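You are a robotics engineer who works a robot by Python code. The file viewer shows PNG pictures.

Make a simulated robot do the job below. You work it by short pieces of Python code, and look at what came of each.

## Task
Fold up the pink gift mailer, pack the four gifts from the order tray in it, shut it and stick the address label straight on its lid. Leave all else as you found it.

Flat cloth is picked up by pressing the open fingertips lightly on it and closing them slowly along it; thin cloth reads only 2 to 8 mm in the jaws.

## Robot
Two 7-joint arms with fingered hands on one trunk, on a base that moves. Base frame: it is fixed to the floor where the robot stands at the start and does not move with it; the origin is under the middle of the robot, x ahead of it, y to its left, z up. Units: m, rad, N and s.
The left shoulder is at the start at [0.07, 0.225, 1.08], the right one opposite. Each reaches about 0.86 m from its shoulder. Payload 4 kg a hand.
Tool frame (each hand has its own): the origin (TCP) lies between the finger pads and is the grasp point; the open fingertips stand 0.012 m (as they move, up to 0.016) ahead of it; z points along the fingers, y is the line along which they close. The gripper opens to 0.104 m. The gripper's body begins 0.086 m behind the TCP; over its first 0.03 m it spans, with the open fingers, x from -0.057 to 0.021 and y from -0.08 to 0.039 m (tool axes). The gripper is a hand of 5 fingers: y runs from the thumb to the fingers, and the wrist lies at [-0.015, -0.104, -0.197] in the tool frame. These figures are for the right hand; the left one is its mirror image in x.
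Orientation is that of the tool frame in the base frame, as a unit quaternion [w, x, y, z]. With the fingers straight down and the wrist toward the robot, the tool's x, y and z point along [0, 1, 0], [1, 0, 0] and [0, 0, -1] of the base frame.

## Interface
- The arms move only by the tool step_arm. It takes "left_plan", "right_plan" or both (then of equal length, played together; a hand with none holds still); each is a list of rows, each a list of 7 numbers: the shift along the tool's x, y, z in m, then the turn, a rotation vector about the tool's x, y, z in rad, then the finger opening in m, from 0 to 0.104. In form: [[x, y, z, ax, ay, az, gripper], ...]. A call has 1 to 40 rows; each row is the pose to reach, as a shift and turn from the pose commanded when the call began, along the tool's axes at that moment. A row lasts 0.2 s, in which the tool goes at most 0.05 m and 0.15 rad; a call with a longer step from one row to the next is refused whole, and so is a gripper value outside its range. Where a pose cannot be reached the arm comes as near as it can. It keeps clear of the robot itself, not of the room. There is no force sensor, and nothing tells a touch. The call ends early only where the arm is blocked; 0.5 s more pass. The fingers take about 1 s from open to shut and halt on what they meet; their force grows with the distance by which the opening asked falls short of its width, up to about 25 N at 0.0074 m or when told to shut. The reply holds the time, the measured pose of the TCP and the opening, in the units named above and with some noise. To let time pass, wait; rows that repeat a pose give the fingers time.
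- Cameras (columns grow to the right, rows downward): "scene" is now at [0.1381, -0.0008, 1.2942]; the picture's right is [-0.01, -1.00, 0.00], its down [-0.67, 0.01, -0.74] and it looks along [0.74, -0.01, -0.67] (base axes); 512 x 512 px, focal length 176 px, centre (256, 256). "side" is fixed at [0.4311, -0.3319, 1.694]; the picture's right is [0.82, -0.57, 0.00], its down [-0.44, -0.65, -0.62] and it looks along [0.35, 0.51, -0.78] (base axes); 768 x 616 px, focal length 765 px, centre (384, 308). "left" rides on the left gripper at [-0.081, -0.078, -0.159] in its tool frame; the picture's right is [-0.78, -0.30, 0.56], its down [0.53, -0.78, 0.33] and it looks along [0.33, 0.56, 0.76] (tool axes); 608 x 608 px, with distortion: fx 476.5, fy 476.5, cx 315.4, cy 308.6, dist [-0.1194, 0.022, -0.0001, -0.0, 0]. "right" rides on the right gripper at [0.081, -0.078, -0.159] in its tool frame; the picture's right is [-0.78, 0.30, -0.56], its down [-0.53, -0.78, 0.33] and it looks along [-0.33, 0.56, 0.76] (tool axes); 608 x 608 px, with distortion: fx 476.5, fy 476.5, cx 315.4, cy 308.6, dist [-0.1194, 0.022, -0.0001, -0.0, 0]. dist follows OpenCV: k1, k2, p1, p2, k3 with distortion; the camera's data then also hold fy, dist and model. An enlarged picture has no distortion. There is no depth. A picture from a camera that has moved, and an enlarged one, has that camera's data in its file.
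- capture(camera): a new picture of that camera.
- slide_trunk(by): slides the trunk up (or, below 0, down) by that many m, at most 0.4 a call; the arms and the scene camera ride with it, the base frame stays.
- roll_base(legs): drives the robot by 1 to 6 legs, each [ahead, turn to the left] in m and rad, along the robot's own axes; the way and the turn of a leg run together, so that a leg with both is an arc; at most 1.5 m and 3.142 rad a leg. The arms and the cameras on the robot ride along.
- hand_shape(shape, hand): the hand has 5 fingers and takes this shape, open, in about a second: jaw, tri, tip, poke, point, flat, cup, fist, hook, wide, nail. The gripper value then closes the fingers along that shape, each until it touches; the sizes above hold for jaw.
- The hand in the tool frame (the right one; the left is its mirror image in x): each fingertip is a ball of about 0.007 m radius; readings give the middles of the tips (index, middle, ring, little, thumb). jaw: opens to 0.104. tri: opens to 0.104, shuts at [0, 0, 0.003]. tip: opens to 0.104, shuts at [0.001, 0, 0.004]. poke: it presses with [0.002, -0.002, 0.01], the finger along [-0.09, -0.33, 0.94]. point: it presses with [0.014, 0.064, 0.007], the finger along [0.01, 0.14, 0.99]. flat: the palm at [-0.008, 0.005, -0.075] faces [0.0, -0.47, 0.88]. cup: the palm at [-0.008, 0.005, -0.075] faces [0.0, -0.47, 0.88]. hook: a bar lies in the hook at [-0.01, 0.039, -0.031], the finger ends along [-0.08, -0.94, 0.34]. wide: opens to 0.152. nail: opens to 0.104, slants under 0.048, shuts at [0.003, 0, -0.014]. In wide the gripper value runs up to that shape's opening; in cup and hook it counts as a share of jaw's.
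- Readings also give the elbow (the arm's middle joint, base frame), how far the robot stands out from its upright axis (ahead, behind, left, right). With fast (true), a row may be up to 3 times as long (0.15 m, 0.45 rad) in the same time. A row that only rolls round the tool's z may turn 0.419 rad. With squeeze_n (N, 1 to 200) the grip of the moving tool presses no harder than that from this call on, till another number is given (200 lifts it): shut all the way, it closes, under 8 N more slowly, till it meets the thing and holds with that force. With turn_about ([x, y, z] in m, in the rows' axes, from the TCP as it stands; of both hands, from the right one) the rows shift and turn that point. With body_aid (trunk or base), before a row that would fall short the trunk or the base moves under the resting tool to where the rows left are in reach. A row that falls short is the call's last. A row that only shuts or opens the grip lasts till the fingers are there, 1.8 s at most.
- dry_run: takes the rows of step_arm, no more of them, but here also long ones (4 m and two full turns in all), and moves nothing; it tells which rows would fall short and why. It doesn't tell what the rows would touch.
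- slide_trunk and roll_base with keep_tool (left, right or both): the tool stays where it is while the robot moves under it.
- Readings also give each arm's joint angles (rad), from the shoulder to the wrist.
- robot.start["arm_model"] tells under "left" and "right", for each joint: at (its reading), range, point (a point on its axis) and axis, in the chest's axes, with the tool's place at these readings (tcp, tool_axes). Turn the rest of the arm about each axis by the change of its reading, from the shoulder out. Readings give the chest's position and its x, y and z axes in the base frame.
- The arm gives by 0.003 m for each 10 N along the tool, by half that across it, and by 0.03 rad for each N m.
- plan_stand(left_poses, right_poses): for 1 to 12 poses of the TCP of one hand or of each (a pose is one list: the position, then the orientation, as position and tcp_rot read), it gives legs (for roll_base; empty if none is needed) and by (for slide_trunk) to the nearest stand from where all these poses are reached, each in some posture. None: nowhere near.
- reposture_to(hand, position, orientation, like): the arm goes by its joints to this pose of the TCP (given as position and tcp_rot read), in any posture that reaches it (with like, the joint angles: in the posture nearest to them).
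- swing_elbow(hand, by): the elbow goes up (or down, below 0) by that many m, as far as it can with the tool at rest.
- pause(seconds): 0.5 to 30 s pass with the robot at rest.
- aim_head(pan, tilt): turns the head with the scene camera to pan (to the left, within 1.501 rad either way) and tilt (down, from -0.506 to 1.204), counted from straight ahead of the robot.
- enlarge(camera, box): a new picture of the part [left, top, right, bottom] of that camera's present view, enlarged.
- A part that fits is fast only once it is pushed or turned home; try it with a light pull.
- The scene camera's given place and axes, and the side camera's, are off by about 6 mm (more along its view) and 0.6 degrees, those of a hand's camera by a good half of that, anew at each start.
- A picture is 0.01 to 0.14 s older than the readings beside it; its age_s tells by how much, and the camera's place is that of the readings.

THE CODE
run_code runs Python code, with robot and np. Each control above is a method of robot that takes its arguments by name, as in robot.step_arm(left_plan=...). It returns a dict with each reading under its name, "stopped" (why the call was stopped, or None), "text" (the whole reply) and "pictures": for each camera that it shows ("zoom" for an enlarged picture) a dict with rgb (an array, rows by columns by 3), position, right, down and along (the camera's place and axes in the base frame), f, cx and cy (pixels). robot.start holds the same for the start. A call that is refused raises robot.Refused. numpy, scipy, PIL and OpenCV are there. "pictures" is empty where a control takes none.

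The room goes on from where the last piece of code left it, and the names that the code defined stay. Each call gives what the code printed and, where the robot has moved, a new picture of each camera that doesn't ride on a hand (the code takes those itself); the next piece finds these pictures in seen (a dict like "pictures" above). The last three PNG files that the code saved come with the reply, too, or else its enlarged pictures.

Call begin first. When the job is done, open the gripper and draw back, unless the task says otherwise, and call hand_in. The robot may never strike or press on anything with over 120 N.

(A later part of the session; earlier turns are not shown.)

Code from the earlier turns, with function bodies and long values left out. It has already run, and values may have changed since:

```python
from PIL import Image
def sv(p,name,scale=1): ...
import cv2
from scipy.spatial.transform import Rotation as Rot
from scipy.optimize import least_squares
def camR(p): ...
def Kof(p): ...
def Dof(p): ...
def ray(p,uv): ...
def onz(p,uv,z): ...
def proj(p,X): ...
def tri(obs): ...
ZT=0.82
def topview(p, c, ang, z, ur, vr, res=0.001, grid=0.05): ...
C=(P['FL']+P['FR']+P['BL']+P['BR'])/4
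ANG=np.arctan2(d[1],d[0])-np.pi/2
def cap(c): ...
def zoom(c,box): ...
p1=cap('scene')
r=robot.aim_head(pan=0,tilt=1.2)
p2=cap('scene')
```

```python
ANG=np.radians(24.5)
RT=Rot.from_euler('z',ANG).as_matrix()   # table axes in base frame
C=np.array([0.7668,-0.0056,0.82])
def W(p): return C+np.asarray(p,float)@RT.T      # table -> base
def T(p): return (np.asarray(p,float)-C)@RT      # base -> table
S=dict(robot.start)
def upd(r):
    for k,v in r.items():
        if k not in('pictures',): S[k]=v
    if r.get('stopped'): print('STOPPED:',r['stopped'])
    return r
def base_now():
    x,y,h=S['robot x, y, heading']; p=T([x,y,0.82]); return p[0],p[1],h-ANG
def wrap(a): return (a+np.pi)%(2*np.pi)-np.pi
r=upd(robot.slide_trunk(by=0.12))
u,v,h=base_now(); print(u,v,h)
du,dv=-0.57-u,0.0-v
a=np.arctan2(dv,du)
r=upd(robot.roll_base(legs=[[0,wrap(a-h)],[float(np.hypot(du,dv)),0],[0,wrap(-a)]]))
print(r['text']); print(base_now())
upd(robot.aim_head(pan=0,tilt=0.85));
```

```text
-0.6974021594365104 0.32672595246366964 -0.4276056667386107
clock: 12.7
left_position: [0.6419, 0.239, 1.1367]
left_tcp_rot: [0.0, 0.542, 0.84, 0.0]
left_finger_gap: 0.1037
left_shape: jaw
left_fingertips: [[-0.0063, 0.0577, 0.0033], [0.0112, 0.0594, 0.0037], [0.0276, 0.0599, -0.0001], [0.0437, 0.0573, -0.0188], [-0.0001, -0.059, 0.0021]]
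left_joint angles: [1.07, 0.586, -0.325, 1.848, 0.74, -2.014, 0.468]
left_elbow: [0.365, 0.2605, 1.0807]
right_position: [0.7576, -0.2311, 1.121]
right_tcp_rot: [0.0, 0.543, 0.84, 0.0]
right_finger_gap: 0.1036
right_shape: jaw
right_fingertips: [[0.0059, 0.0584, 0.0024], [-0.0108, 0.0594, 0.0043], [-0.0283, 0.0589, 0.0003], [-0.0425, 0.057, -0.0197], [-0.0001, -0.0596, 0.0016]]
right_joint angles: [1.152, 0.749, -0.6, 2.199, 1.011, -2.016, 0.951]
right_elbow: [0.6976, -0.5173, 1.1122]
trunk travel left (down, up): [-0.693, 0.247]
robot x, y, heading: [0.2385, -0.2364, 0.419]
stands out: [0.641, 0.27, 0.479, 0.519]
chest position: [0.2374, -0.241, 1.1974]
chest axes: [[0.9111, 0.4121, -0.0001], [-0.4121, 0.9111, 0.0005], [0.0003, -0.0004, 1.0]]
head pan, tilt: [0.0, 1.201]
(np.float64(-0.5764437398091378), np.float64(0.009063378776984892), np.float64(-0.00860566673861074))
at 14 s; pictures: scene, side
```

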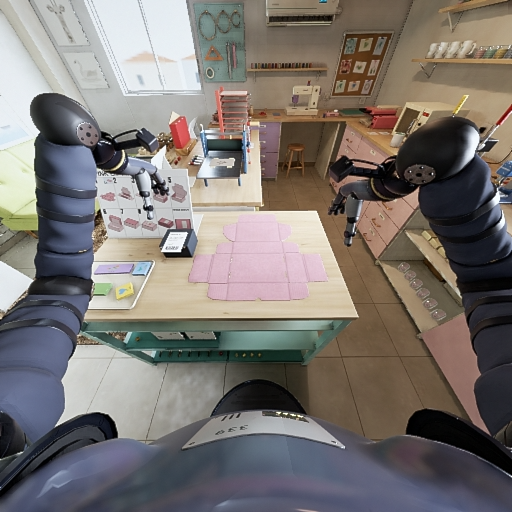

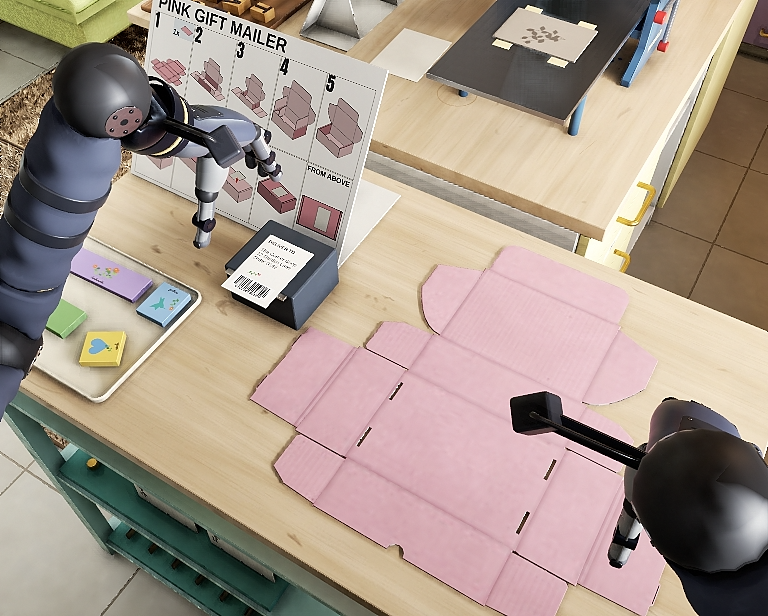

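```python
AM=robot.start['arm_model']
def q2R(q): return Rot.from_quat([q[1],q[2],q[3],q[0]]).as_matrix()
def R2q(R):
    q=Rot.from_matrix(R).as_quat(); return [float(q[3]),float(q[0]),float(q[1]),float(q[2])]
def rv(v): return Rot.from_rotvec(v).as_matrix()
def Rx(d): return rv([np.radians(d),0,0])
def Ry(d): return rv([0,np.radians(d),0])
def Rz(d): return rv([0,0,np.radians(d)])
_AM={h:dict(at=np.array(AM[h]['at']),pt=np.array(AM[h]['point']),ax=np.array(AM[h]['axis'])/np.linalg.norm(AM[h]['axis'],axis=1)[:,None],tcp=np.array(AM[h]['tcp']),R=np.array(AM[h]['tool_axes']).T,rng=np.array(AM[h]['range'])) for h in('left','right')}
def _rod(a,t):
    K=np.array([[0,-a[2],a[1]],[a[2],0,-a[0]],[-a[1],a[0],0]]); return np.eye(3)+np.sin(t)*K+(1-np.cos(t))*K@K
def fk_chest(h,q):
    m=_AM[h]; R=np.eye(3);t=np.zeros(3); pts=[];axs=[]
    for i in range(7):
        pts.append(R@m['pt'][i]+t); axs.append(R@m['ax'][i])
        Ri=_rod(m['ax'][i],q[i]-m['at'][i]); ti=m['pt'][i]-Ri@m['pt'][i]
        t=R@ti+t; R=R@Ri
    return R@m['tcp']+t,R@m['R'],np.array(pts),np.array(axs)
def chest():
    return T(S['chest position']),RT.T@np.array(S['chest axes']).T
def fk(h,q,ch=None):
    cp,cR=ch or chest(); p,R,pts,axs=fk_chest(h,q); return cp+cR@p,cR@R,pts@cR.T+cp,axs@cR.T
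def meas(h): return T(S[h+'_position']),RT.T@q2R(S[h+'_tcp_rot'])
def ik(h,p,R,q0=None,ch=None,it=80):
    m=_AM[h]; q=np.array(S[h+'_joint angles'] if q0 is None else q0,float)
    lo,hi=m['rng'][:,0]+0.03,m['rng'][:,1]-0.03
    q=np.clip(q,lo,hi)
    for k in range(it):
        pp,RR,pts,axs=fk(h,q,ch)
        e=np.r_[p-pp,0.3*Rot.from_matrix(R@RR.T).as_rotvec()]
        if np.linalg.norm(e)<2e-4: break
        J=np.vstack([np.cross(axs,pp-pts).T,0.3*axs.T])
        for _ in range(3):
            dq=J.T@np.linalg.solve(J@J.T+1e-4*np.eye(6),e)
            bad=((q<=lo+1e-6)&(dq<0))|((q>=hi-1e-6)&(dq>0))
            if not bad.any(): break
            J=J.copy();J[:,bad]=0
        n=np.abs(dq).max()
        if n>0.3: dq*=0.3/n
        q=np.clip(q+dq,lo,hi)
    return q,float(np.linalg.norm(e))
for h in('left','right'):
    p,R,pts,_=fk(h,S[h+'_joint angles']); pm,Rm=meas(h); print(p,pm,Rot.from_matrix(R@Rm.T).as_rotvec(),pts[3],T(S[h+'_elbow']),pts[5])
DOWN=np.array([[0,1,0],[1,0,0],[0,0,-1.]])
CMD={}
GAP={'left':0.104,'right':0.104}
def sync(h=None):
    for k in([h] if h else['left','right']): CMD[k]=meas(k)
sync()
def interp(a,b,s):
    return a[0]+(b[0]-a[0])*s, rv(Rot.from_matrix(b[1]@a[1].T).as_rotvec()*s)@a[1]
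def nsteps(a,b,v,w):
    return max(1,int(np.ceil(max(np.linalg.norm(b[0]-a[0])/v,np.linalg.norm(Rot.from_matrix(b[1]@a[1].T).as_rotvec())/w)-1e-9)))
def rows_of(c,poses):
    return [[float(x) for x in np.r_[c[1].T@(p-c[0]),Rot.from_matrix(c[1].T@R).as_rotvec(),g]] for p,R,g in poses]
def expand(h,wps,v=0.03,w=0.12,start=None):
    cur=start or CMD[h]; g=GAP[h]; out=[]
    for wp in wps:
        p=np.array(wp[0],float) if wp[0] is not None else cur[0]
        R=wp[1] if len(wp)>1 and wp[1] is not None else cur[1]
        g2=wp[2] if len(wp)>2 and wp[2] is not None else g
        n=nsteps(cur,(p,R),v,w)
        for i in range(1,n+1):
            a=interp(cur,(p,R),i/n); out.append((a[0],a[1],g+(g2-g)*i/n))
        cur=(p,R);g=g2
    return out
def err(h):
    p,R=meas(h); return p-CMD[h][0],Rot.from_matrix(R@CMD[h][1].T).as_rotvec()
def play(left=None,right=None,quiet=False,**kw):
    pl={k:list(v) for k,v in(('left',left),('right',right)) if v}
    n=max(len(v) for v in pl.values())
    for k in pl: pl[k]+= [pl[k][-1]]*(n-len(pl[k]))
    i=0
    while i<n:
        j=min(n,i+40)
        # keep every call's total turn well under pi
        for k in pl:
            for m in range(i,j):
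                if np.linalg.norm(Rot.from_matrix(CMD[k][1].T@pl[k][m][1]).as_rotvec())>2.6: j=min(j,m);break
        r=upd(robot.step_arm(**{k+'_plan':rows_of(CMD[k],pl[k][i:j]) for k in pl},**kw))
        for k in pl: CMD[k]=(pl[k][j-1][0],pl[k][j-1][1]); GAP[k]=pl[k][j-1][2]
        if r.get('stopped'):
            print(r['text'][:600]); 
            for k in pl: print(k,'err',*err(k)); sync(k)
            raise RuntimeError('stopped')
        i=j
    if not quiet:
        for k in pl: print(k,'at',meas(k)[0],'err',*err(k),'gap',S[k+'_finger_gap'])
    return r
def go(h,wps,v=0.03,w=0.12,**kw): return play(**{h:expand(h,wps,v,w)},**kw)
def dry(h,wps):
    ps=expand(h,wps,v=0.08,w=0.3)
    if len(ps)>40: ps=[ps[int(i)] for i in np.linspace(0,len(ps)-1,40)]
    r=robot.dry_run(**{h+'_plan':rows_of(CMD[h],ps)}); return r['text']
print(dry('right',[([0,-0.1,0.15],DOWN)]))
```

```text
[-0.0137  0.2738  0.3149] [-0.0119  0.2746  0.3165] [-0.0003  0.0028 -0.0005] [-0.2547  0.4067  0.2598] [-0.2553  0.4088  0.2607] [-0.1174  0.2893  0.5125]
[-0.1024 -0.2003  0.3   ] [-0.1019 -0.2012  0.3011] [0.0001 0.0021 0.0007] [-0.2762 -0.4363  0.2909] [-0.2737 -0.4361  0.2893] [-0.2065 -0.215   0.4975]
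every row is in reach
right fingertips at the last pose, as now bent (base frame): [[0.859, -0.066, 0.967], [0.867, -0.081, 0.966], [0.874, -0.096, 0.97], [0.878, -0.111, 0.989], [0.755, -0.12, 0.968]]
at 14 s; pictures: scene, side
```

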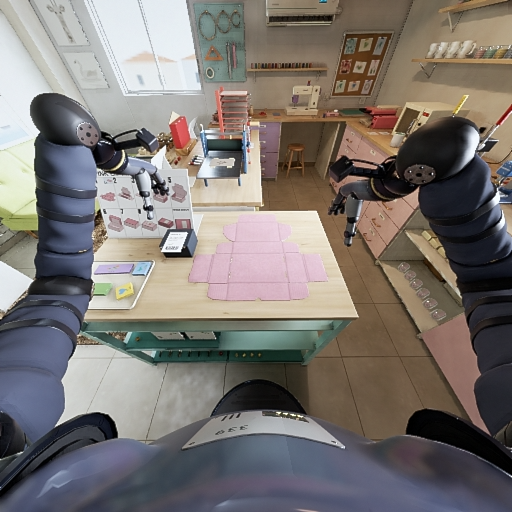

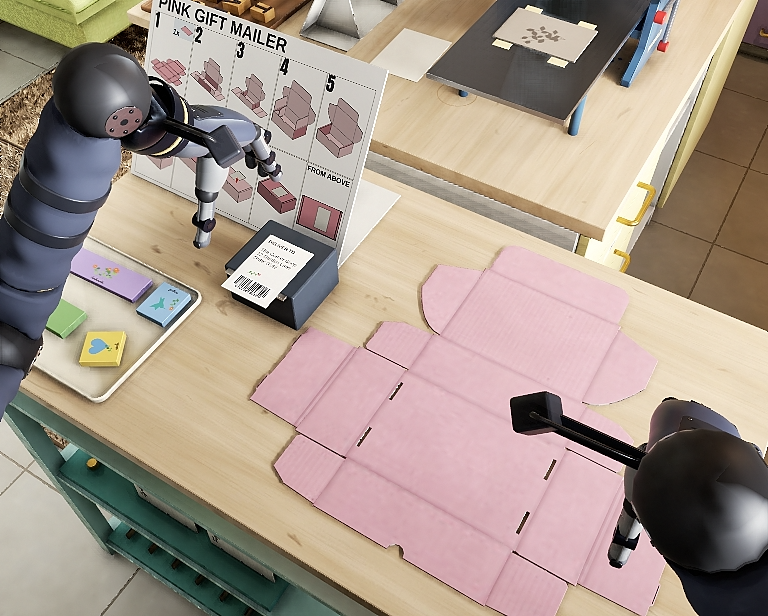

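```python
def frame(z,y):
    z=np.array(z,float);z/=np.linalg.norm(z);y=np.array(y,float);y-=z*(y@z);y/=np.linalg.norm(y);return np.array([np.cross(y,z),y,z]).T
Rside=frame([0,1,0],[1,0,0])
print(dry('right',[([-0.1,-0.03,0.28],Rside)]))
go('right',[([-0.1,-0.03,0.28],Rside)])
def shape(h,s):
    r=upd(robot.hand_shape(shape=s,hand=h)); GAP[h]=S[h+'_finger_gap']; return r
def zoomat(c,Xt,half,p=None):
    p=p or cap(c); uv=proj(p,W(Xt))[0]; H,Wd=p['rgb'].shape[:2]
    hx=half;hy=half*H/Wd
    cx=np.clip(uv[0],hx,Wd-hx);cy=np.clip(uv[1],hy,H-hy)
    return zoom(c,[cx-hx,cy-hy,cx+hx,cy+hy])
def grip(h,g,n=3,**kw): return play(**{h:[(CMD[h][0],CMD[h][1],g)]*n},quiet=True,**kw)
def tile(ims,name,cols=2,w=None):
    ims=[Image.fromarray(np.asarray(i['rgb'] if isinstance(i,dict) else i).astype(np.uint8)) for i in ims]
    w=w or ims[0].width; ims=[i.resize((w,int(i.height*w/i.width)),Image.LANCZOS) for i in ims]
    h=max(i.height for i in ims); rows=(len(ims)+cols-1)//cols
    o=Image.new('RGB',(w*cols,h*rows))
    for k,i in enumerate(ims): o.paste(i,((k%cols)*w,(k//cols)*h))
    o.save(name)
ims=[]
pc=CMD['right'][0]+Rside@np.array([0,0,-0.05])
ims.append(zoomat('side',pc,170))
shape('right','nail'); print(S['right_fingertips'],S['right_finger_gap'])
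ims.append(zoomat('side',pc,170))
for g in(0.045,0.02,0.0):
    grip('right',g); print(g,S['right_fingertips'],S['right_finger_gap']); ims.append(zoomat('side',pc,170))
ims.append(cap('right'))
tile(ims,'a.png',cols=3,w=600)
```

```text
every row is in reach
right fingertips at the last pose, as now bent (base frame): [[0.74, -0.046, 1.106], [0.74, -0.045, 1.089], [0.742, -0.049, 1.072], [0.748, -0.067, 1.057], [0.634, -0.096, 1.1]]
right at [-0.0972 -0.0293  0.2789] err [ 0.0028  0.0007 -0.0011] [-0.0012 -0.0008 -0.0053] gap 0.1036
[[-0.0001, 0.0578, 0.002], [-0.0094, -0.0043, -0.043], [-0.0256, -0.0066, -0.0518], [-0.0366, -0.0089, -0.0564], [-0.0001, -0.0596, 0.0016]] 0.0977
0.045 [[0.0011, 0.0301, -0.0139], [-0.0089, -0.004, -0.0472], [-0.0246, -0.0065, -0.0548], [-0.0355, -0.0079, -0.0622], [0.0014, -0.0297, -0.0152]] 0.0453
0.02 [[0.0029, 0.0175, -0.0131], [-0.0089, -0.004, -0.0472], [-0.0246, -0.0065, -0.0548], [-0.0367, -0.0077, -0.0618], [0.0025, -0.0175, -0.0153]] 0.0196
0.0 [[0.005, 0.0025, -0.0137], [-0.0087, -0.0034, -0.0512], [-0.0251, -0.0066, -0.0589], [-0.0362, -0.0067, -0.0653], [0.0027, -0.0067, -0.0159]] 0.0001
at 27 s; pictures: scene, side, a.png
```

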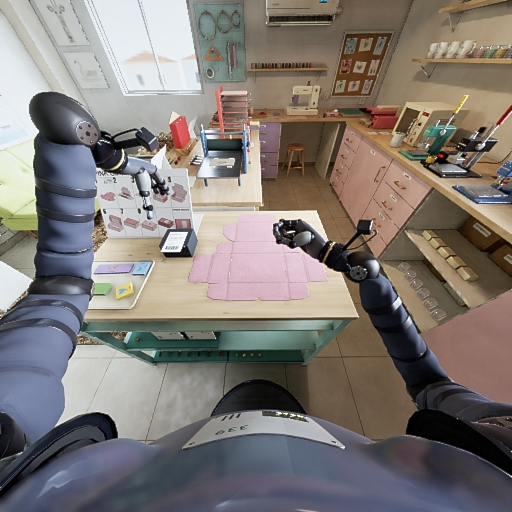

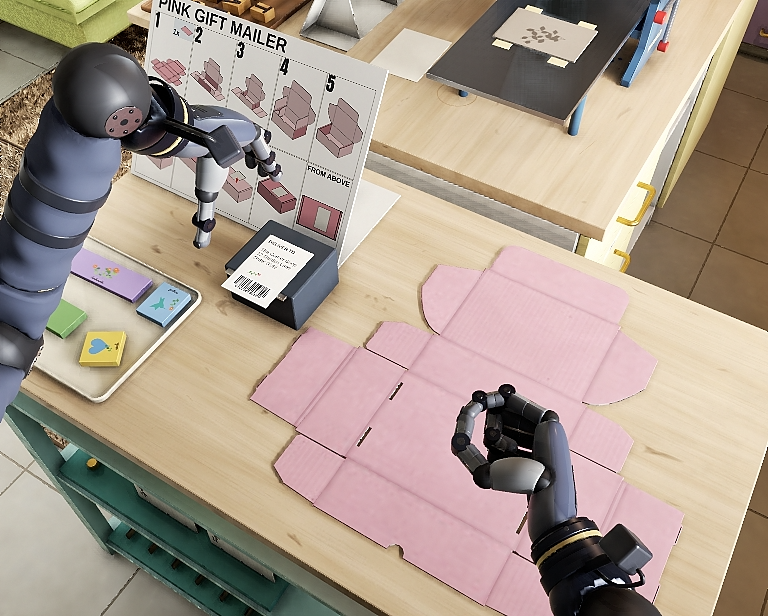

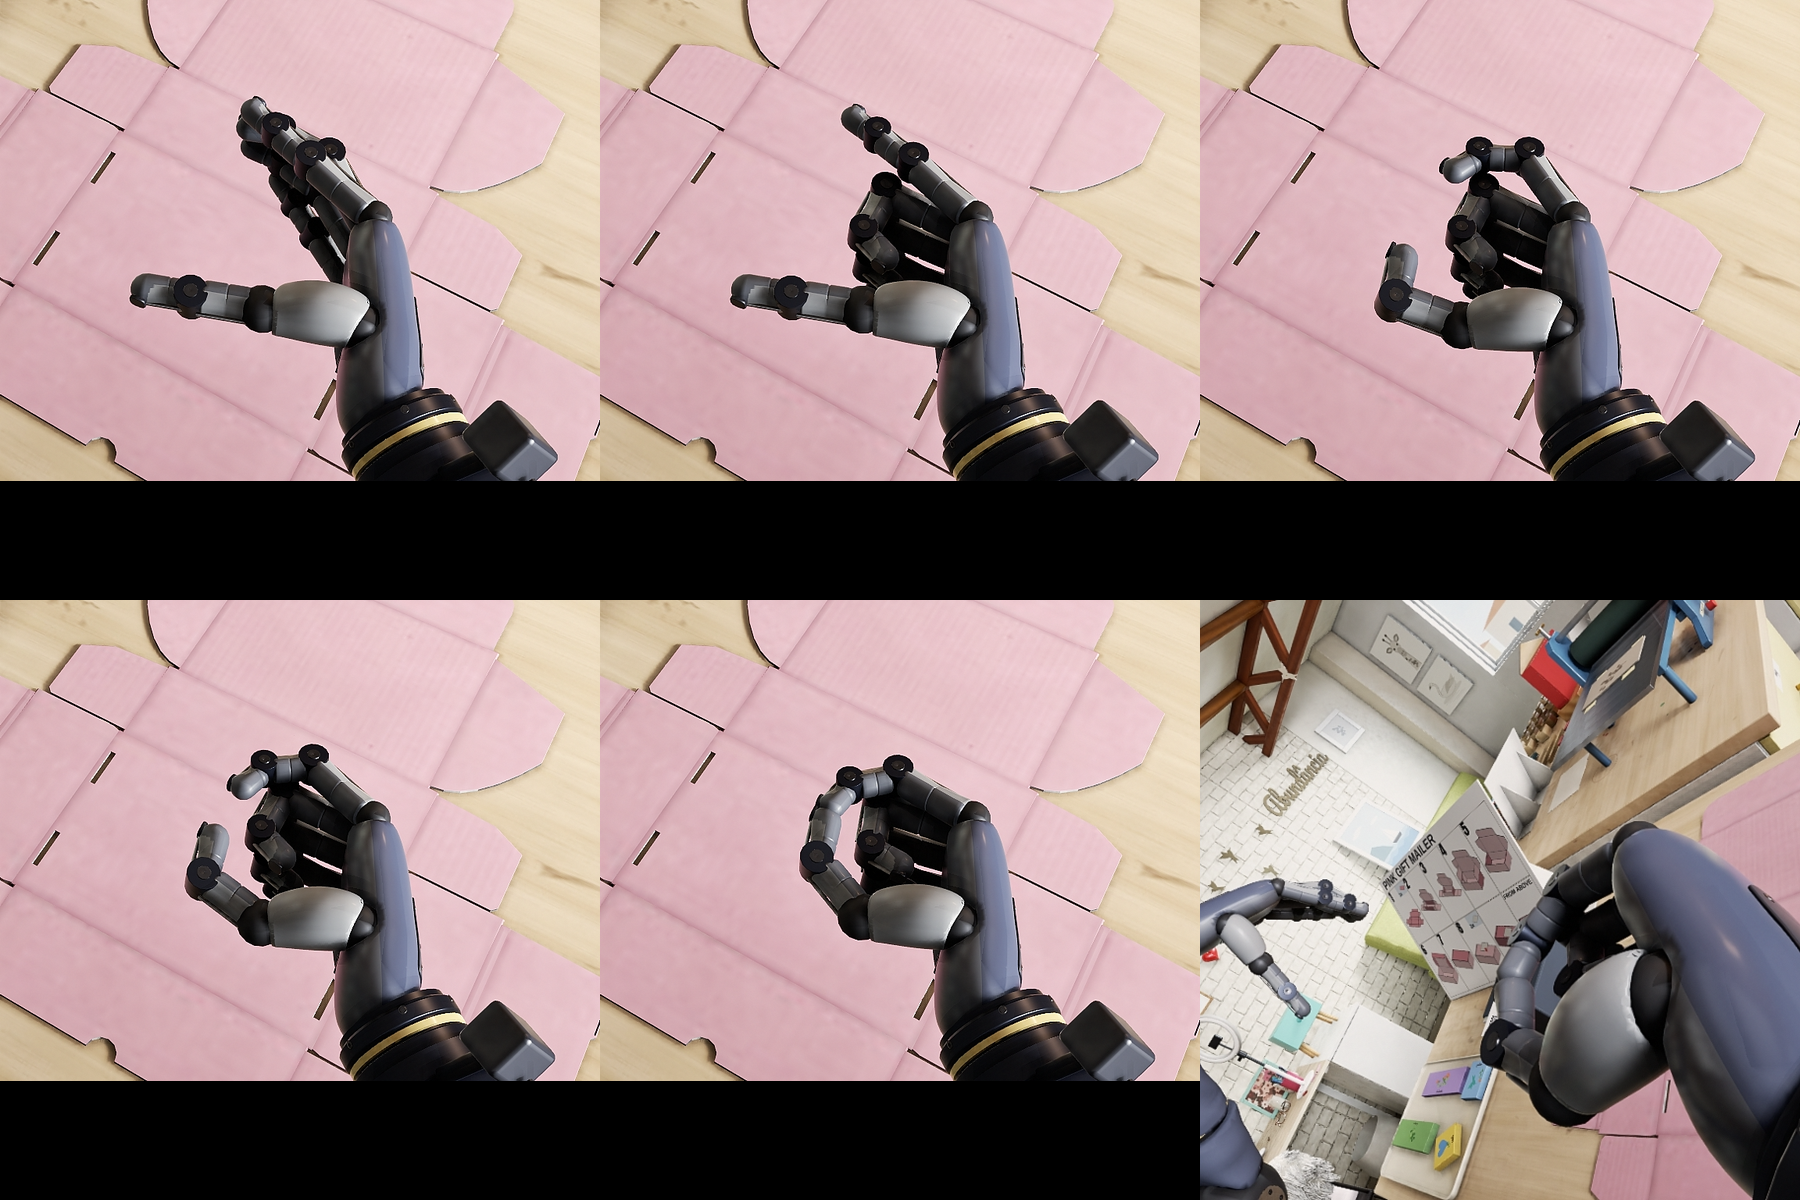

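```python
grip('right',0.045)
pt=CMD['right'][0]+Rside@np.array([0,0,-0.02])
sv(zoomat('side',pt,75),'b.png')
ims=[];TIPS={}
for s in('poke','point','flat','hook','fist','tip'):
    shape('right',s); print(s,S['right_fingertips'],S['right_finger_gap']); TIPS[s]=np.array(S['right_fingertips']); ims.append(zoomat('side',pc,170))
grip('right',0.0); print('tip shut',S['right_fingertips']); ims.append(zoomat('side',pc,170))
shape('right','jaw')
grip('right',0.04); print('jaw .04',S['right_fingertips']); ims.append(zoomat('side',pc,170))
grip('right',0.0); print('jaw shut',S['right_fingertips']); ims.append(zoomat('side',pc,170))
tile(ims,'a.png',cols=3,w=600)
```

```text
poke [[0.0014, 0.0062, 0.0044], [-0.0089, -0.003, -0.0415], [-0.0243, -0.0079, -0.0514], [-0.038, -0.008, -0.0559], [0.0098, 0.0011, -0.038]] 0.0
point [[0.0134, 0.0644, -0.0017], [-0.0096, -0.0081, -0.0509], [-0.0257, -0.0109, -0.0568], [-0.0383, -0.01, -0.0594], [0.0186, 0.0351, -0.0267]] 0.0
flat [[0.0129, 0.0919, -0.0208], [-0.0109, 0.1032, -0.0148], [-0.0317, 0.088, -0.0153], [-0.0562, 0.067, -0.027], [0.0416, 0.056, -0.0477]] 0.0961
hook [[0.0086, 0.0359, -0.0157], [-0.0097, 0.041, -0.0085], [-0.0281, 0.035, -0.0141], [-0.0481, 0.0258, -0.0283], [0.0482, 0.0498, -0.0414]] 0.0401
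fist [[0.0048, -0.0046, -0.0569], [-0.0086, -0.0078, -0.052], [-0.0251, -0.0113, -0.0565], [-0.0371, -0.0102, -0.061], [0.0211, 0.0212, -0.02]] 0.0002
tip [[0.0013, 0.0563, 0.0026], [-0.0082, -0.0043, -0.048], [-0.0247, -0.0081, -0.0556], [-0.0364, -0.0098, -0.0637], [0.0015, -0.0561, 0.003]] 0.0932
tip shut [[-0.0006, 0.0538, 0.004], [-0.009, -0.0038, -0.047], [-0.0254, -0.0071, -0.0553], [-0.037, -0.0081, -0.0617], [-0.0002, -0.0109, 0.0024]]
jaw .04 [[0.0055, 0.0268, 0.0047], [-0.0106, 0.0264, 0.0038], [-0.0266, 0.0271, 0.0005], [-0.0423, 0.0306, -0.0125], [-0.0002, -0.028, 0.0029]]
jaw shut [[0.0046, 0.0044, 0.004], [-0.011, 0.002, 0.0027], [-0.027, 0.003, 0.0007], [-0.0429, 0.0062, -0.0115], [-0.001, -0.002, 0.0008]]
at 51 s; pictures: scene, side, b.png, a.png
```

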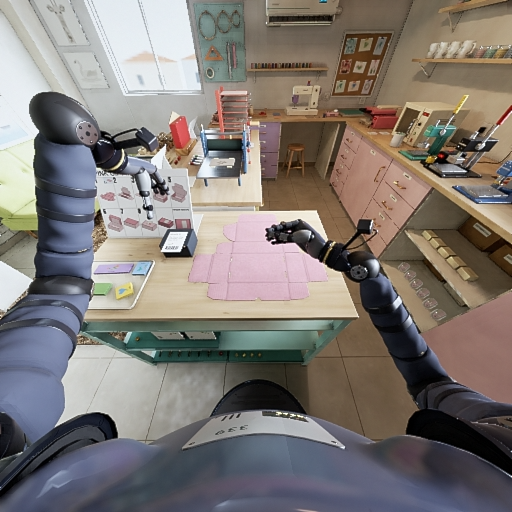

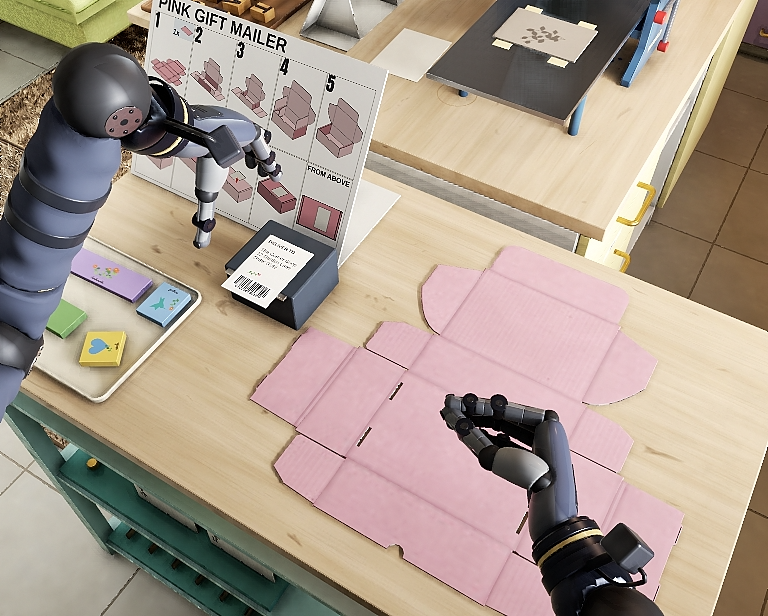

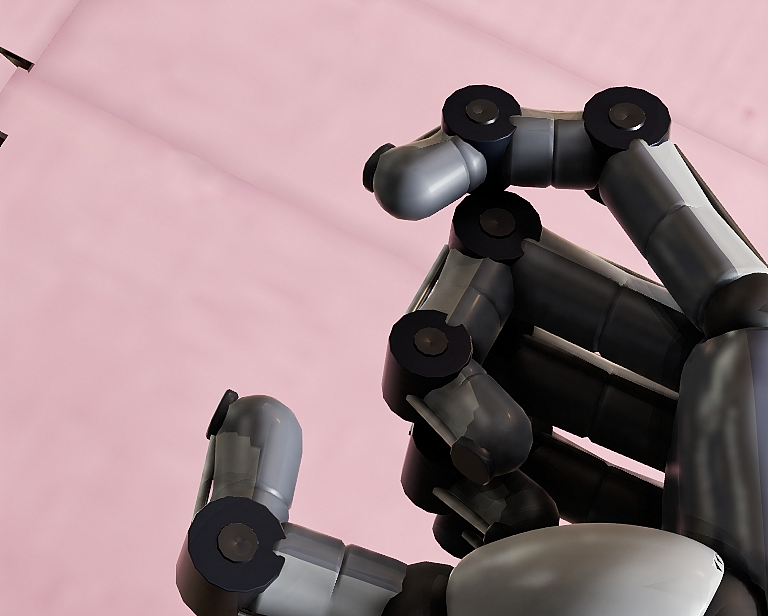

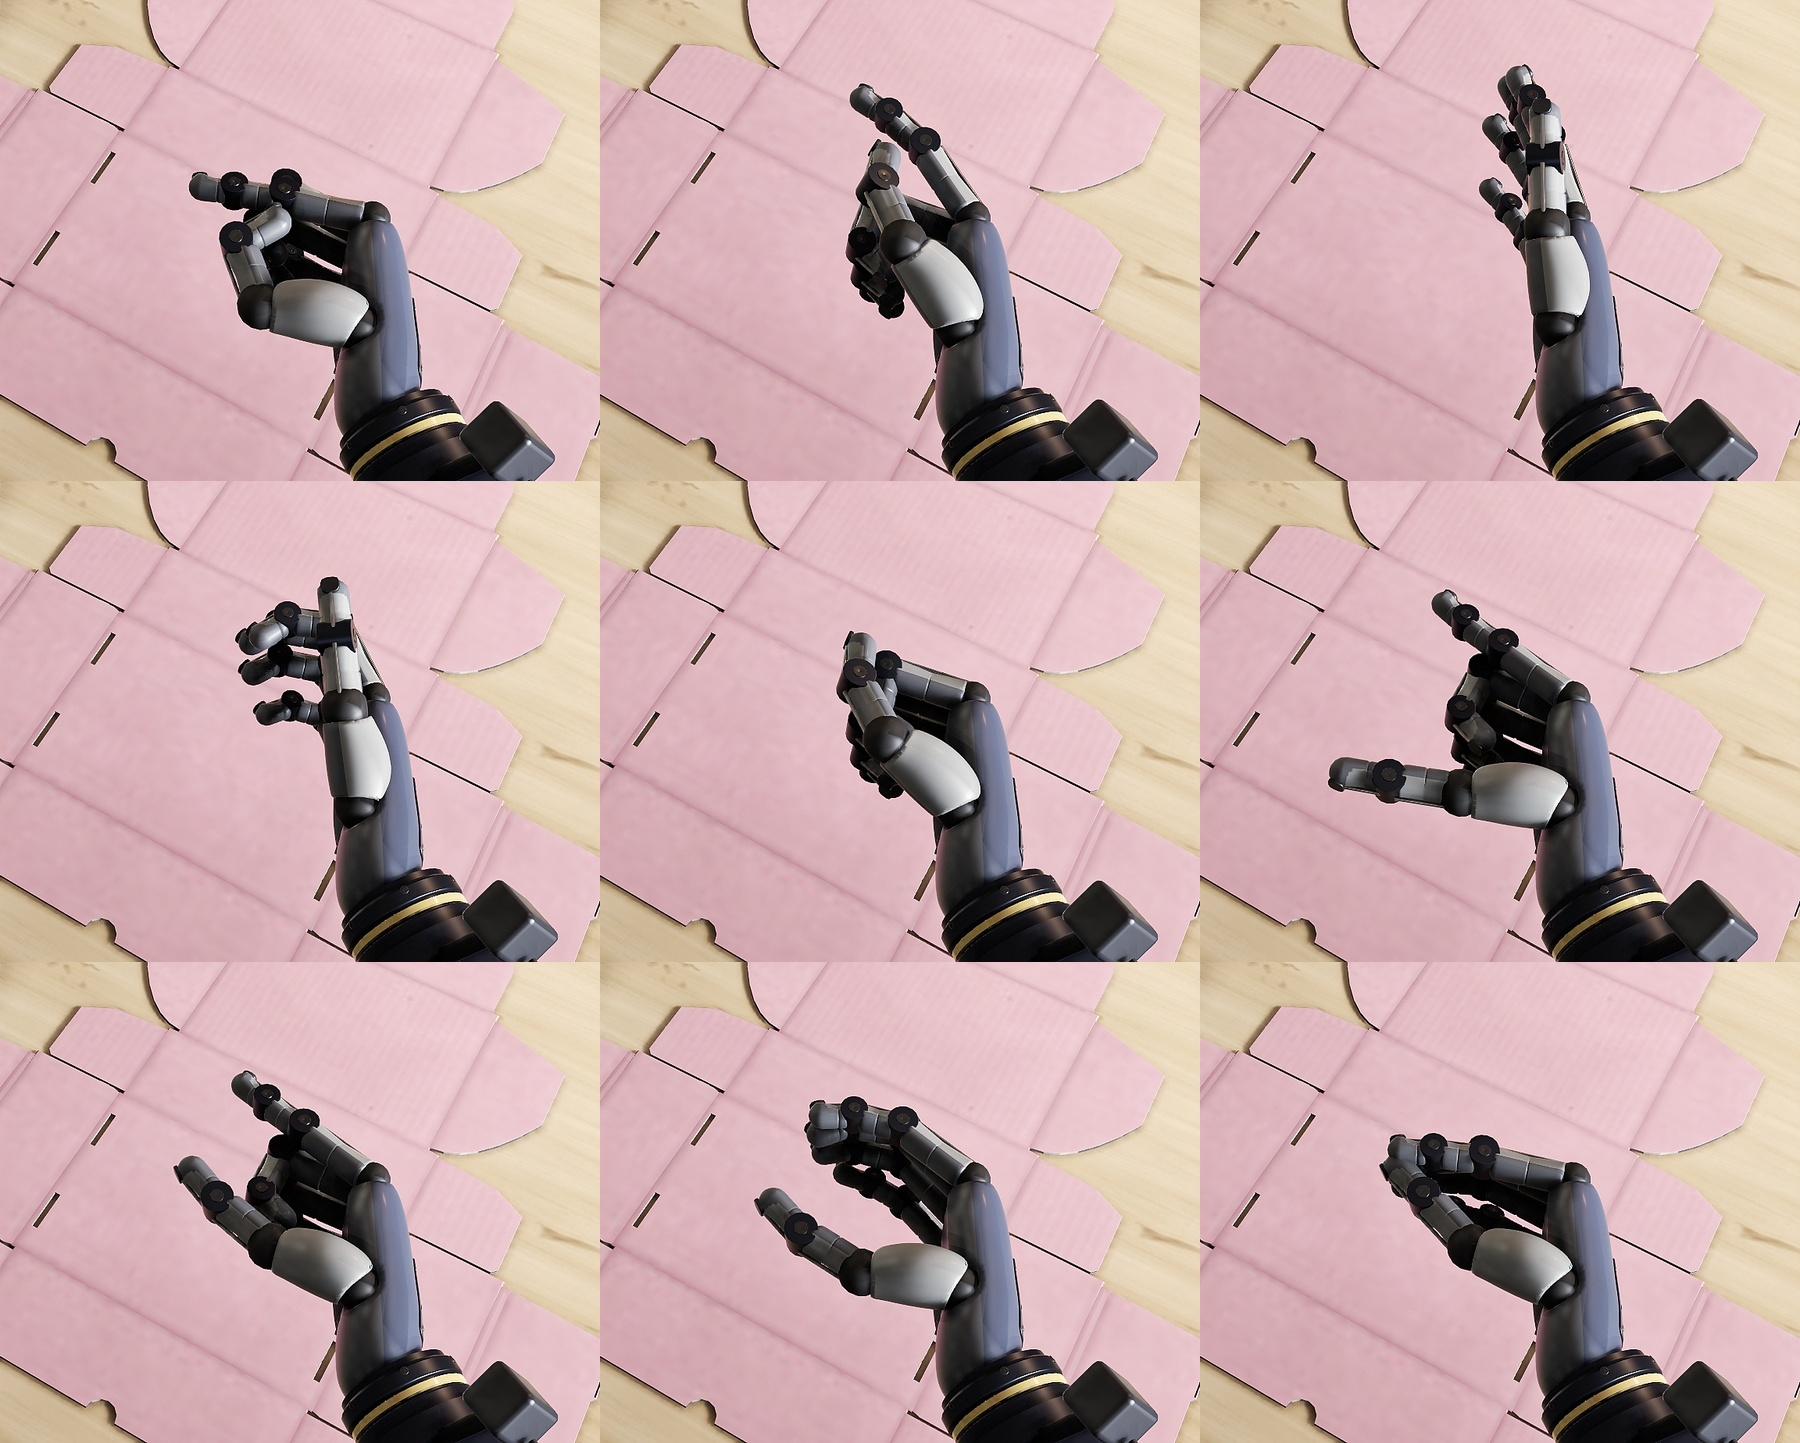

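```python
shape('right','fist'); shape('left','fist'); GAP['left']=GAP['right']=0.0
VIEWS=[]
def addview(c,p): VIEWS.append((c,p))
def ori(yaw=0,pitch=0,roll=0):
    # yaw: turn left about up; pitch: fingers swing ahead; roll: fingers swing to the left
    return Rz(yaw)@Ry(-pitch)@Rx(roll)@DOWN
Rposes=[([-0.1,-0.05,0.24],ori(60,30)),([-0.1,0.0,0.2],ori(30,10)),([-0.05,-0.15,0.2],ori(80,10)),([0.05,-0.1,0.2],ori(110,20)),([-0.15,-0.1,0.16],ori(45,25)),([-0.1,0.0,0.22],ori(0,0)),([0.0,-0.1,0.15],ori(60,0)),([-0.12,-0.2,0.22],ori(50,20,15))]
go('left',[([-0.2,0.4,0.33],ori(0,10))])
for p,R in Rposes:
    t=dry('right',[(p,R)])
    if not t.startswith('every'): print(p,t[:200]); continue
    go('right',[(p,R)],v=0.045,w=0.14); robot.pause(seconds=0.5); addview('right',cap('right'))
go('right',[([-0.2,-0.42,0.3],ori(20,10))],v=0.045,w=0.14)
for p,R in Rposes:
    M=np.diag([1,-1,1.]); p=M@np.array(p)+[0,0.0,0.02]; R=M@R@np.diag([-1,1,1.])
    t=dry('left',[(p,R)])
    if not t.startswith('every'): print(p,t[:200]); continue
    go('left',[(p,R)],v=0.045,w=0.14); robot.pause(seconds=0.5); addview('left',cap('left'))
go('left',[([-0.25,0.42,0.33],ori(-20,10))],v=0.045,w=0.14)
tile([p for c,p in VIEWS],'a.png',cols=4,w=400)
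```

```text
left at [-0.2001  0.4023  0.3331] err [-0.0001  0.0023  0.0031] [-0.0044 -0.0043  0.0041] gap 0.0
right at [-0.0982 -0.0493  0.2395] err [ 0.0018  0.0007 -0.0005] [-0.0026  0.0015  0.0028] gap 0.0
right at [-0.0999  0.0021  0.1999] err [ 0.0001  0.0021 -0.0001] [ 0.0021  0.0024 -0.0002] gap 0.0
right at [-0.0489 -0.1516  0.1997] err [ 0.0011 -0.0016 -0.0003] [ 0.0006 -0.0019 -0.0035] gap 0.0
right at [ 0.0518 -0.1002  0.1986] err [ 0.0018 -0.0002 -0.0014] [ 0.0002  0.0035 -0.006 ] gap 0.0
right at [-0.1499 -0.1007  0.1595] err [ 0.0001 -0.0007 -0.0005] [-0.0002 -0.0009 -0.001 ] gap 0.0
right at [-0.1005  0.0021  0.2193] err [-0.0005  0.0021 -0.0007] [-0.0006 -0.0028 -0.0029] gap 0.0
right at [-0.0006 -0.0993  0.151 ] err [-0.0006  0.0007  0.001 ] [-0.0009  0.0027  0.002 ] gap 0.0
right at [-0.1204 -0.1968  0.2238] err [-0.0004  0.0032  0.0038] [ 0.0016 -0.0062  0.001 ] gap 0.0
right at [-0.1984 -0.4212  0.2955] err [ 0.0016 -0.0012 -0.0045] [0.0061 0.0013 0.0012] gap 0.0
left at [-0.1029  0.0512  0.2649] err [-0.0029  0.0012  0.0049] [0.0041 0.0016 0.0013] gap 0.0
left at [-0.1023 -0.0007  0.2222] err [-0.0023 -0.0007  0.0022] [-0.0045  0.004   0.0003] gap 0.0
left at [-0.0505  0.151   0.2195] err [-0.0005  0.001  -0.0005] [-0.0037 -0.0021 -0.0029] gap 0.0
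left at [0.0478 0.1    0.2197] err [-0.0022 -0.     -0.0003] [-0.0011  0.0052  0.004 ] gap 0.0
left at [-0.151   0.1003  0.1803] err [-0.001   0.0003  0.0003] [ 0.0006 -0.0053  0.0003] gap 0.0
left at [-0.1027 -0.0035  0.241 ] err [-0.0027 -0.0035  0.001 ] [ 0.0061  0.0016 -0.0045] gap 0.0
left at [-0.0001  0.1004  0.1721] err [-0.0001  0.0004  0.0021] [-0.0021  0.0019 -0.0025] gap 0.0
left at [-0.1156  0.2     0.2429] err [0.0044 0.     0.0029] [0.0021 0.0048 0.0008] gap 0.0
left at [-0.2476  0.4198  0.3288] err [ 0.0024 -0.0002 -0.0012] [ 0.0005  0.0001 -0.0018] gap 0.0
at 99 s; pictures: scene, side, a.png
```

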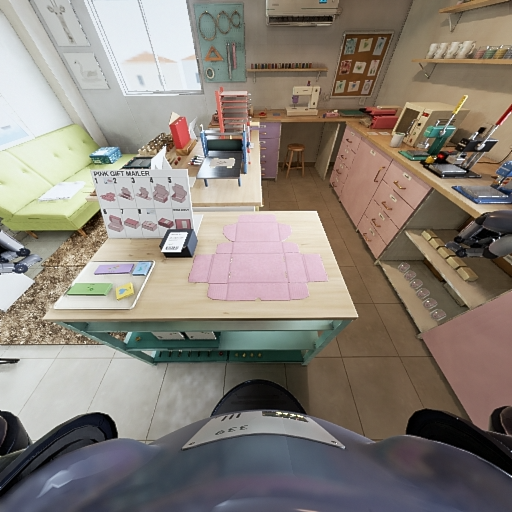

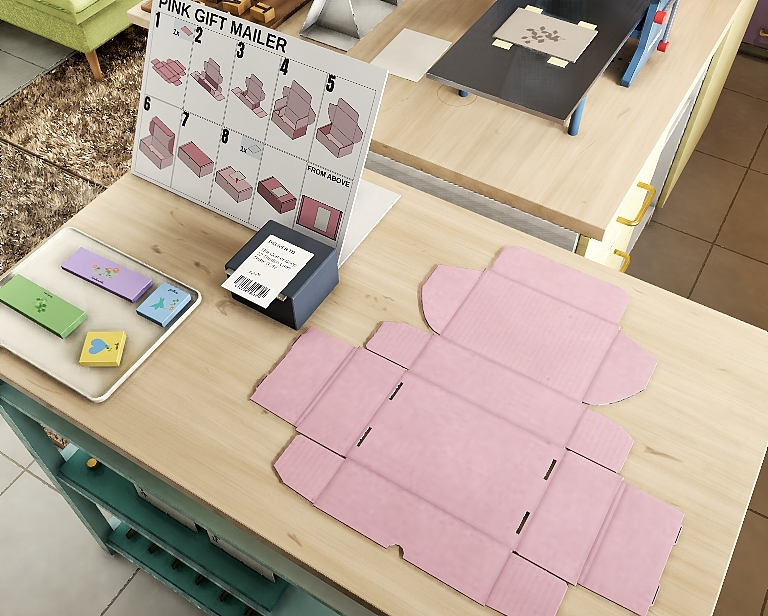

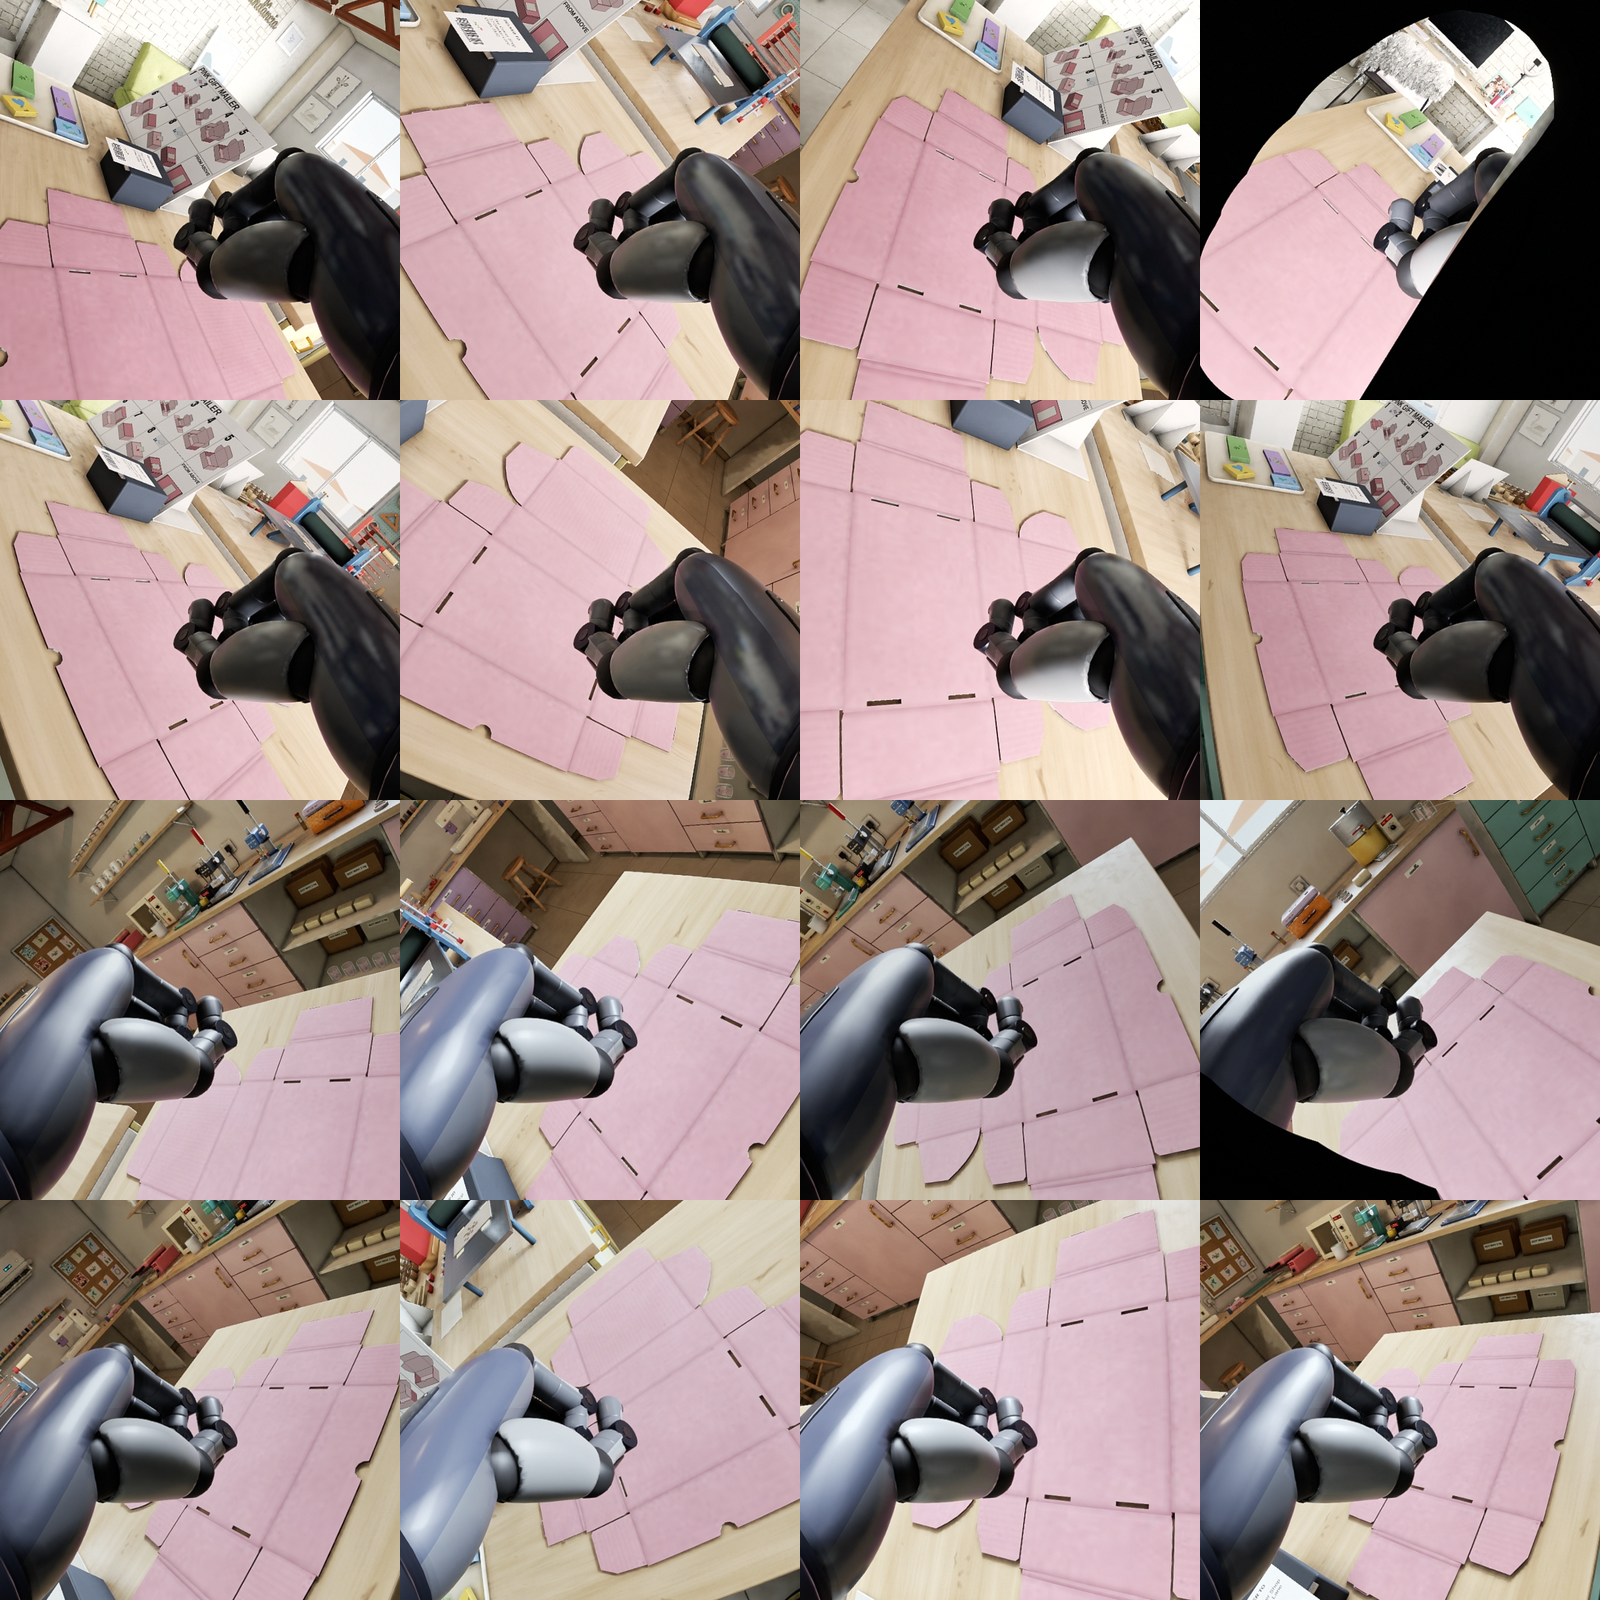

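```python
addview('side',zoom('side',[230,220,720,616]))
addview('side',cap('side'))
addview('scene',zoom('scene',[180,180,340,340]))
upd(robot.aim_head(pan=0.4,tilt=1.0)); p=cap('scene'); uv=proj(p,W([0.05,0,0]))[0]; addview('scene',zoom('scene',[uv[0]-90,uv[1]-90,uv[0]+90,uv[1]+90]))
upd(robot.aim_head(pan=-0.3,tilt=0.6)); p=cap('scene'); uv=proj(p,W([0.05,0,0]))[0]; addview('scene',zoom('scene',[uv[0]-90,uv[1]-90,uv[0]+90,uv[1]+90]))
upd(robot.aim_head(pan=0,tilt=0.85))
RES=0.0005;UR=(-0.2,0.4);VR=(-0.32,0.32)
def pinkness(im):
    f=im.astype(np.float32)+8
    return np.clip((f[...,2]-f[...,1]+0.5*(f[...,0]-f[...,1]))/f[...,1],-0.05,0.12)*(f.sum(2)>200)-0.05*(f.sum(2)<=200)
tops=[topview(p,C,ANG,ZT,UR,VR,res=RES,grid=0) for c,p in VIEWS]
pk=[pinkness(t).astype(np.float32) for t in tops]
FEAT=[(0.04,0.112),(-0.04,0.112),(0.04,-0.111),(-0.04,-0.111),(-0.145,0.001),(0.072,0.272),(-0.07,0.273),(0.07,-0.272),(-0.072,-0.272),(-0.14,0.178),(0.14,0.178),(0.14,-0.18),(0.27,0.17),(0.27,-0.172),(0.36,0.095),(0.36,-0.097),(0.15,0.112),(0.15,-0.112),(0.078,0.19),(-0.078,0.19),(0.078,-0.19),(-0.078,-0.19)]
def px(u,v): return int(round((UR[1]-u)/RES)),int(round((VR[1]-v)/RES))
ref=16;OBS=[];hw=42;sr=24
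for j,(u,v) in enumerate(FEAT):
    y,x=px(u,v); tpl=pk[ref][y-hw:y+hw+1,x-hw:x+hw+1]
    for i,(c,p) in enumerate(VIEWS):
        y0=max(0,y-hw-sr);x0=max(0,x-hw-sr)
        win=pk[i][y0:y+hw+sr+1,x0:x+hw+sr+1]
        m=cv2.matchTemplate(win,tpl,cv2.TM_CCOEFF_NORMED); _,mx,_,(bx,by)=cv2.minMaxLoc(m)
        if mx<0.8 or not(0<bx<m.shape[1]-1 and 0<by<m.shape[0]-1): continue
        fx=0.5*(m[by,bx-1]-m[by,bx+1])/(m[by,bx-1]-2*mx+m[by,bx+1]);fy=0.5*(m[by-1,bx]-m[by+1,bx])/(m[by-1,bx]-2*mx+m[by+1,bx])
        uu=UR[1]-(y0+by+fy+hw)*RES;vv=VR[1]-(x0+bx+fx+hw)*RES
        uv=proj(p,W([uu,vv,0]))[0]
        H,Wd=p['rgb'].shape[:2]
        if 15<uv[0]<Wd-15 and 15<uv[1]<H-15: OBS.append((i,j,uv,mx))
print(len(OBS),[sum(o[0]==i for o in OBS) for i in range(len(VIEWS))])
CAMS=['left','right','side','scene']
def corrected(p,x):
    R=camR(p);R2=R@rv(x[3:6]);q=dict(p);q['position']=np.array(p['position'])+R@x[:3];q['right'],q['down'],q['along']=R2.T;return q
nv=len(VIEWS);nf=len(FEAT)
def res(x):
    cam=x[:24].reshape(4,6);pts=x[24:24+2*nf].reshape(nf,2);z=x[24+2*nf];vn=x[25+2*nf:].reshape(nv,6)
    out=[]
    for i,(c,p) in enumerate(VIEWS):
        o=[b for b in OBS if b[0]==i]
        if not o: continue
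        q=corrected(p,cam[CAMS.index(c)]+(vn[i] if c!='side' else 0))
        X=W(np.c_[pts[[b[1] for b in o]],np.full(len(o),z)])
        out.append(((proj(q,X)-np.array([b[2] for b in o]))/0.8).ravel())
    out.append((cam/np.array([[.003]*3+[.005]*3]*2+[[.006]*3+[.01]*3]*2)).ravel())
    out.append((vn/np.array([.0005]*3+[.001]*3)).ravel())
    out.append(((pts-np.array(FEAT))/0.05).ravel())
    return np.concatenate(out)
x0=np.r_[np.zeros(24),np.array(FEAT).ravel(),0,np.zeros(6*nv)]
sol=least_squares(res,x0,loss='soft_l1',x_scale=0.001,max_nfev=25)
x=sol.x;print(x[:24].reshape(4,6));print('z',x[24+2*nf]);print(x[24:24+2*nf].reshape(nf,2)-np.array(FEAT));r_=res(x)[:2*len(OBS)];print(np.median(np.abs(r_)),np.abs(r_).max())
print(np.abs(x[25+2*nf:].reshape(nv,6)).max(0))
```

```text
265 [8, 14, 15, 5, 14, 12, 13, 16, 8, 11, 10, 5, 7, 9, 11, 9, 21, 21, 19, 16, 21]
[[-0.0009 -0.0006  0.0008 -0.0038  0.0035  0.0012]
 [ 0.0004 -0.001  -0.0042  0.      0.0077  0.0011]
 [ 0.0012 -0.0013 -0.0007  0.0049  0.0032  0.0057]
 [-0.003  -0.0004  0.0032  0.0044 -0.      0.0117]]
z 0.003992782821636344
[[ 0.0057 -0.0006]
 [ 0.0059 -0.0003]
 [ 0.004  -0.0008]
 [ 0.0041 -0.0002]
 [ 0.0049  0.0003]
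 [ 0.0075 -0.001 ]
 [ 0.0071 -0.0002]
 [ 0.0029 -0.0008]
 [ 0.0027  0.0001]
 [ 0.0063  0.0001]
 [ 0.0069 -0.0011]
 [ 0.0038 -0.0015]
 [ 0.0073 -0.0019]
 [ 0.0036 -0.0024]
 [ 0.0069 -0.0025]
 [ 0.0049 -0.0028]
 [ 0.0061 -0.0008]
 [ 0.0043 -0.0021]
 [ 0.0068 -0.0009]
 [ 0.0064 -0.0002]
 [ 0.0035 -0.0011]
 [ 0.0033 -0.0001]]
0.1488105247859295 3.845918593632618
[0.0008 0.0006 0.0005 0.0008 0.0014 0.0007]
at 103 s; pictures: scene, side, 150_zoom.png, 153_zoom.png, 156_zoom.png
```

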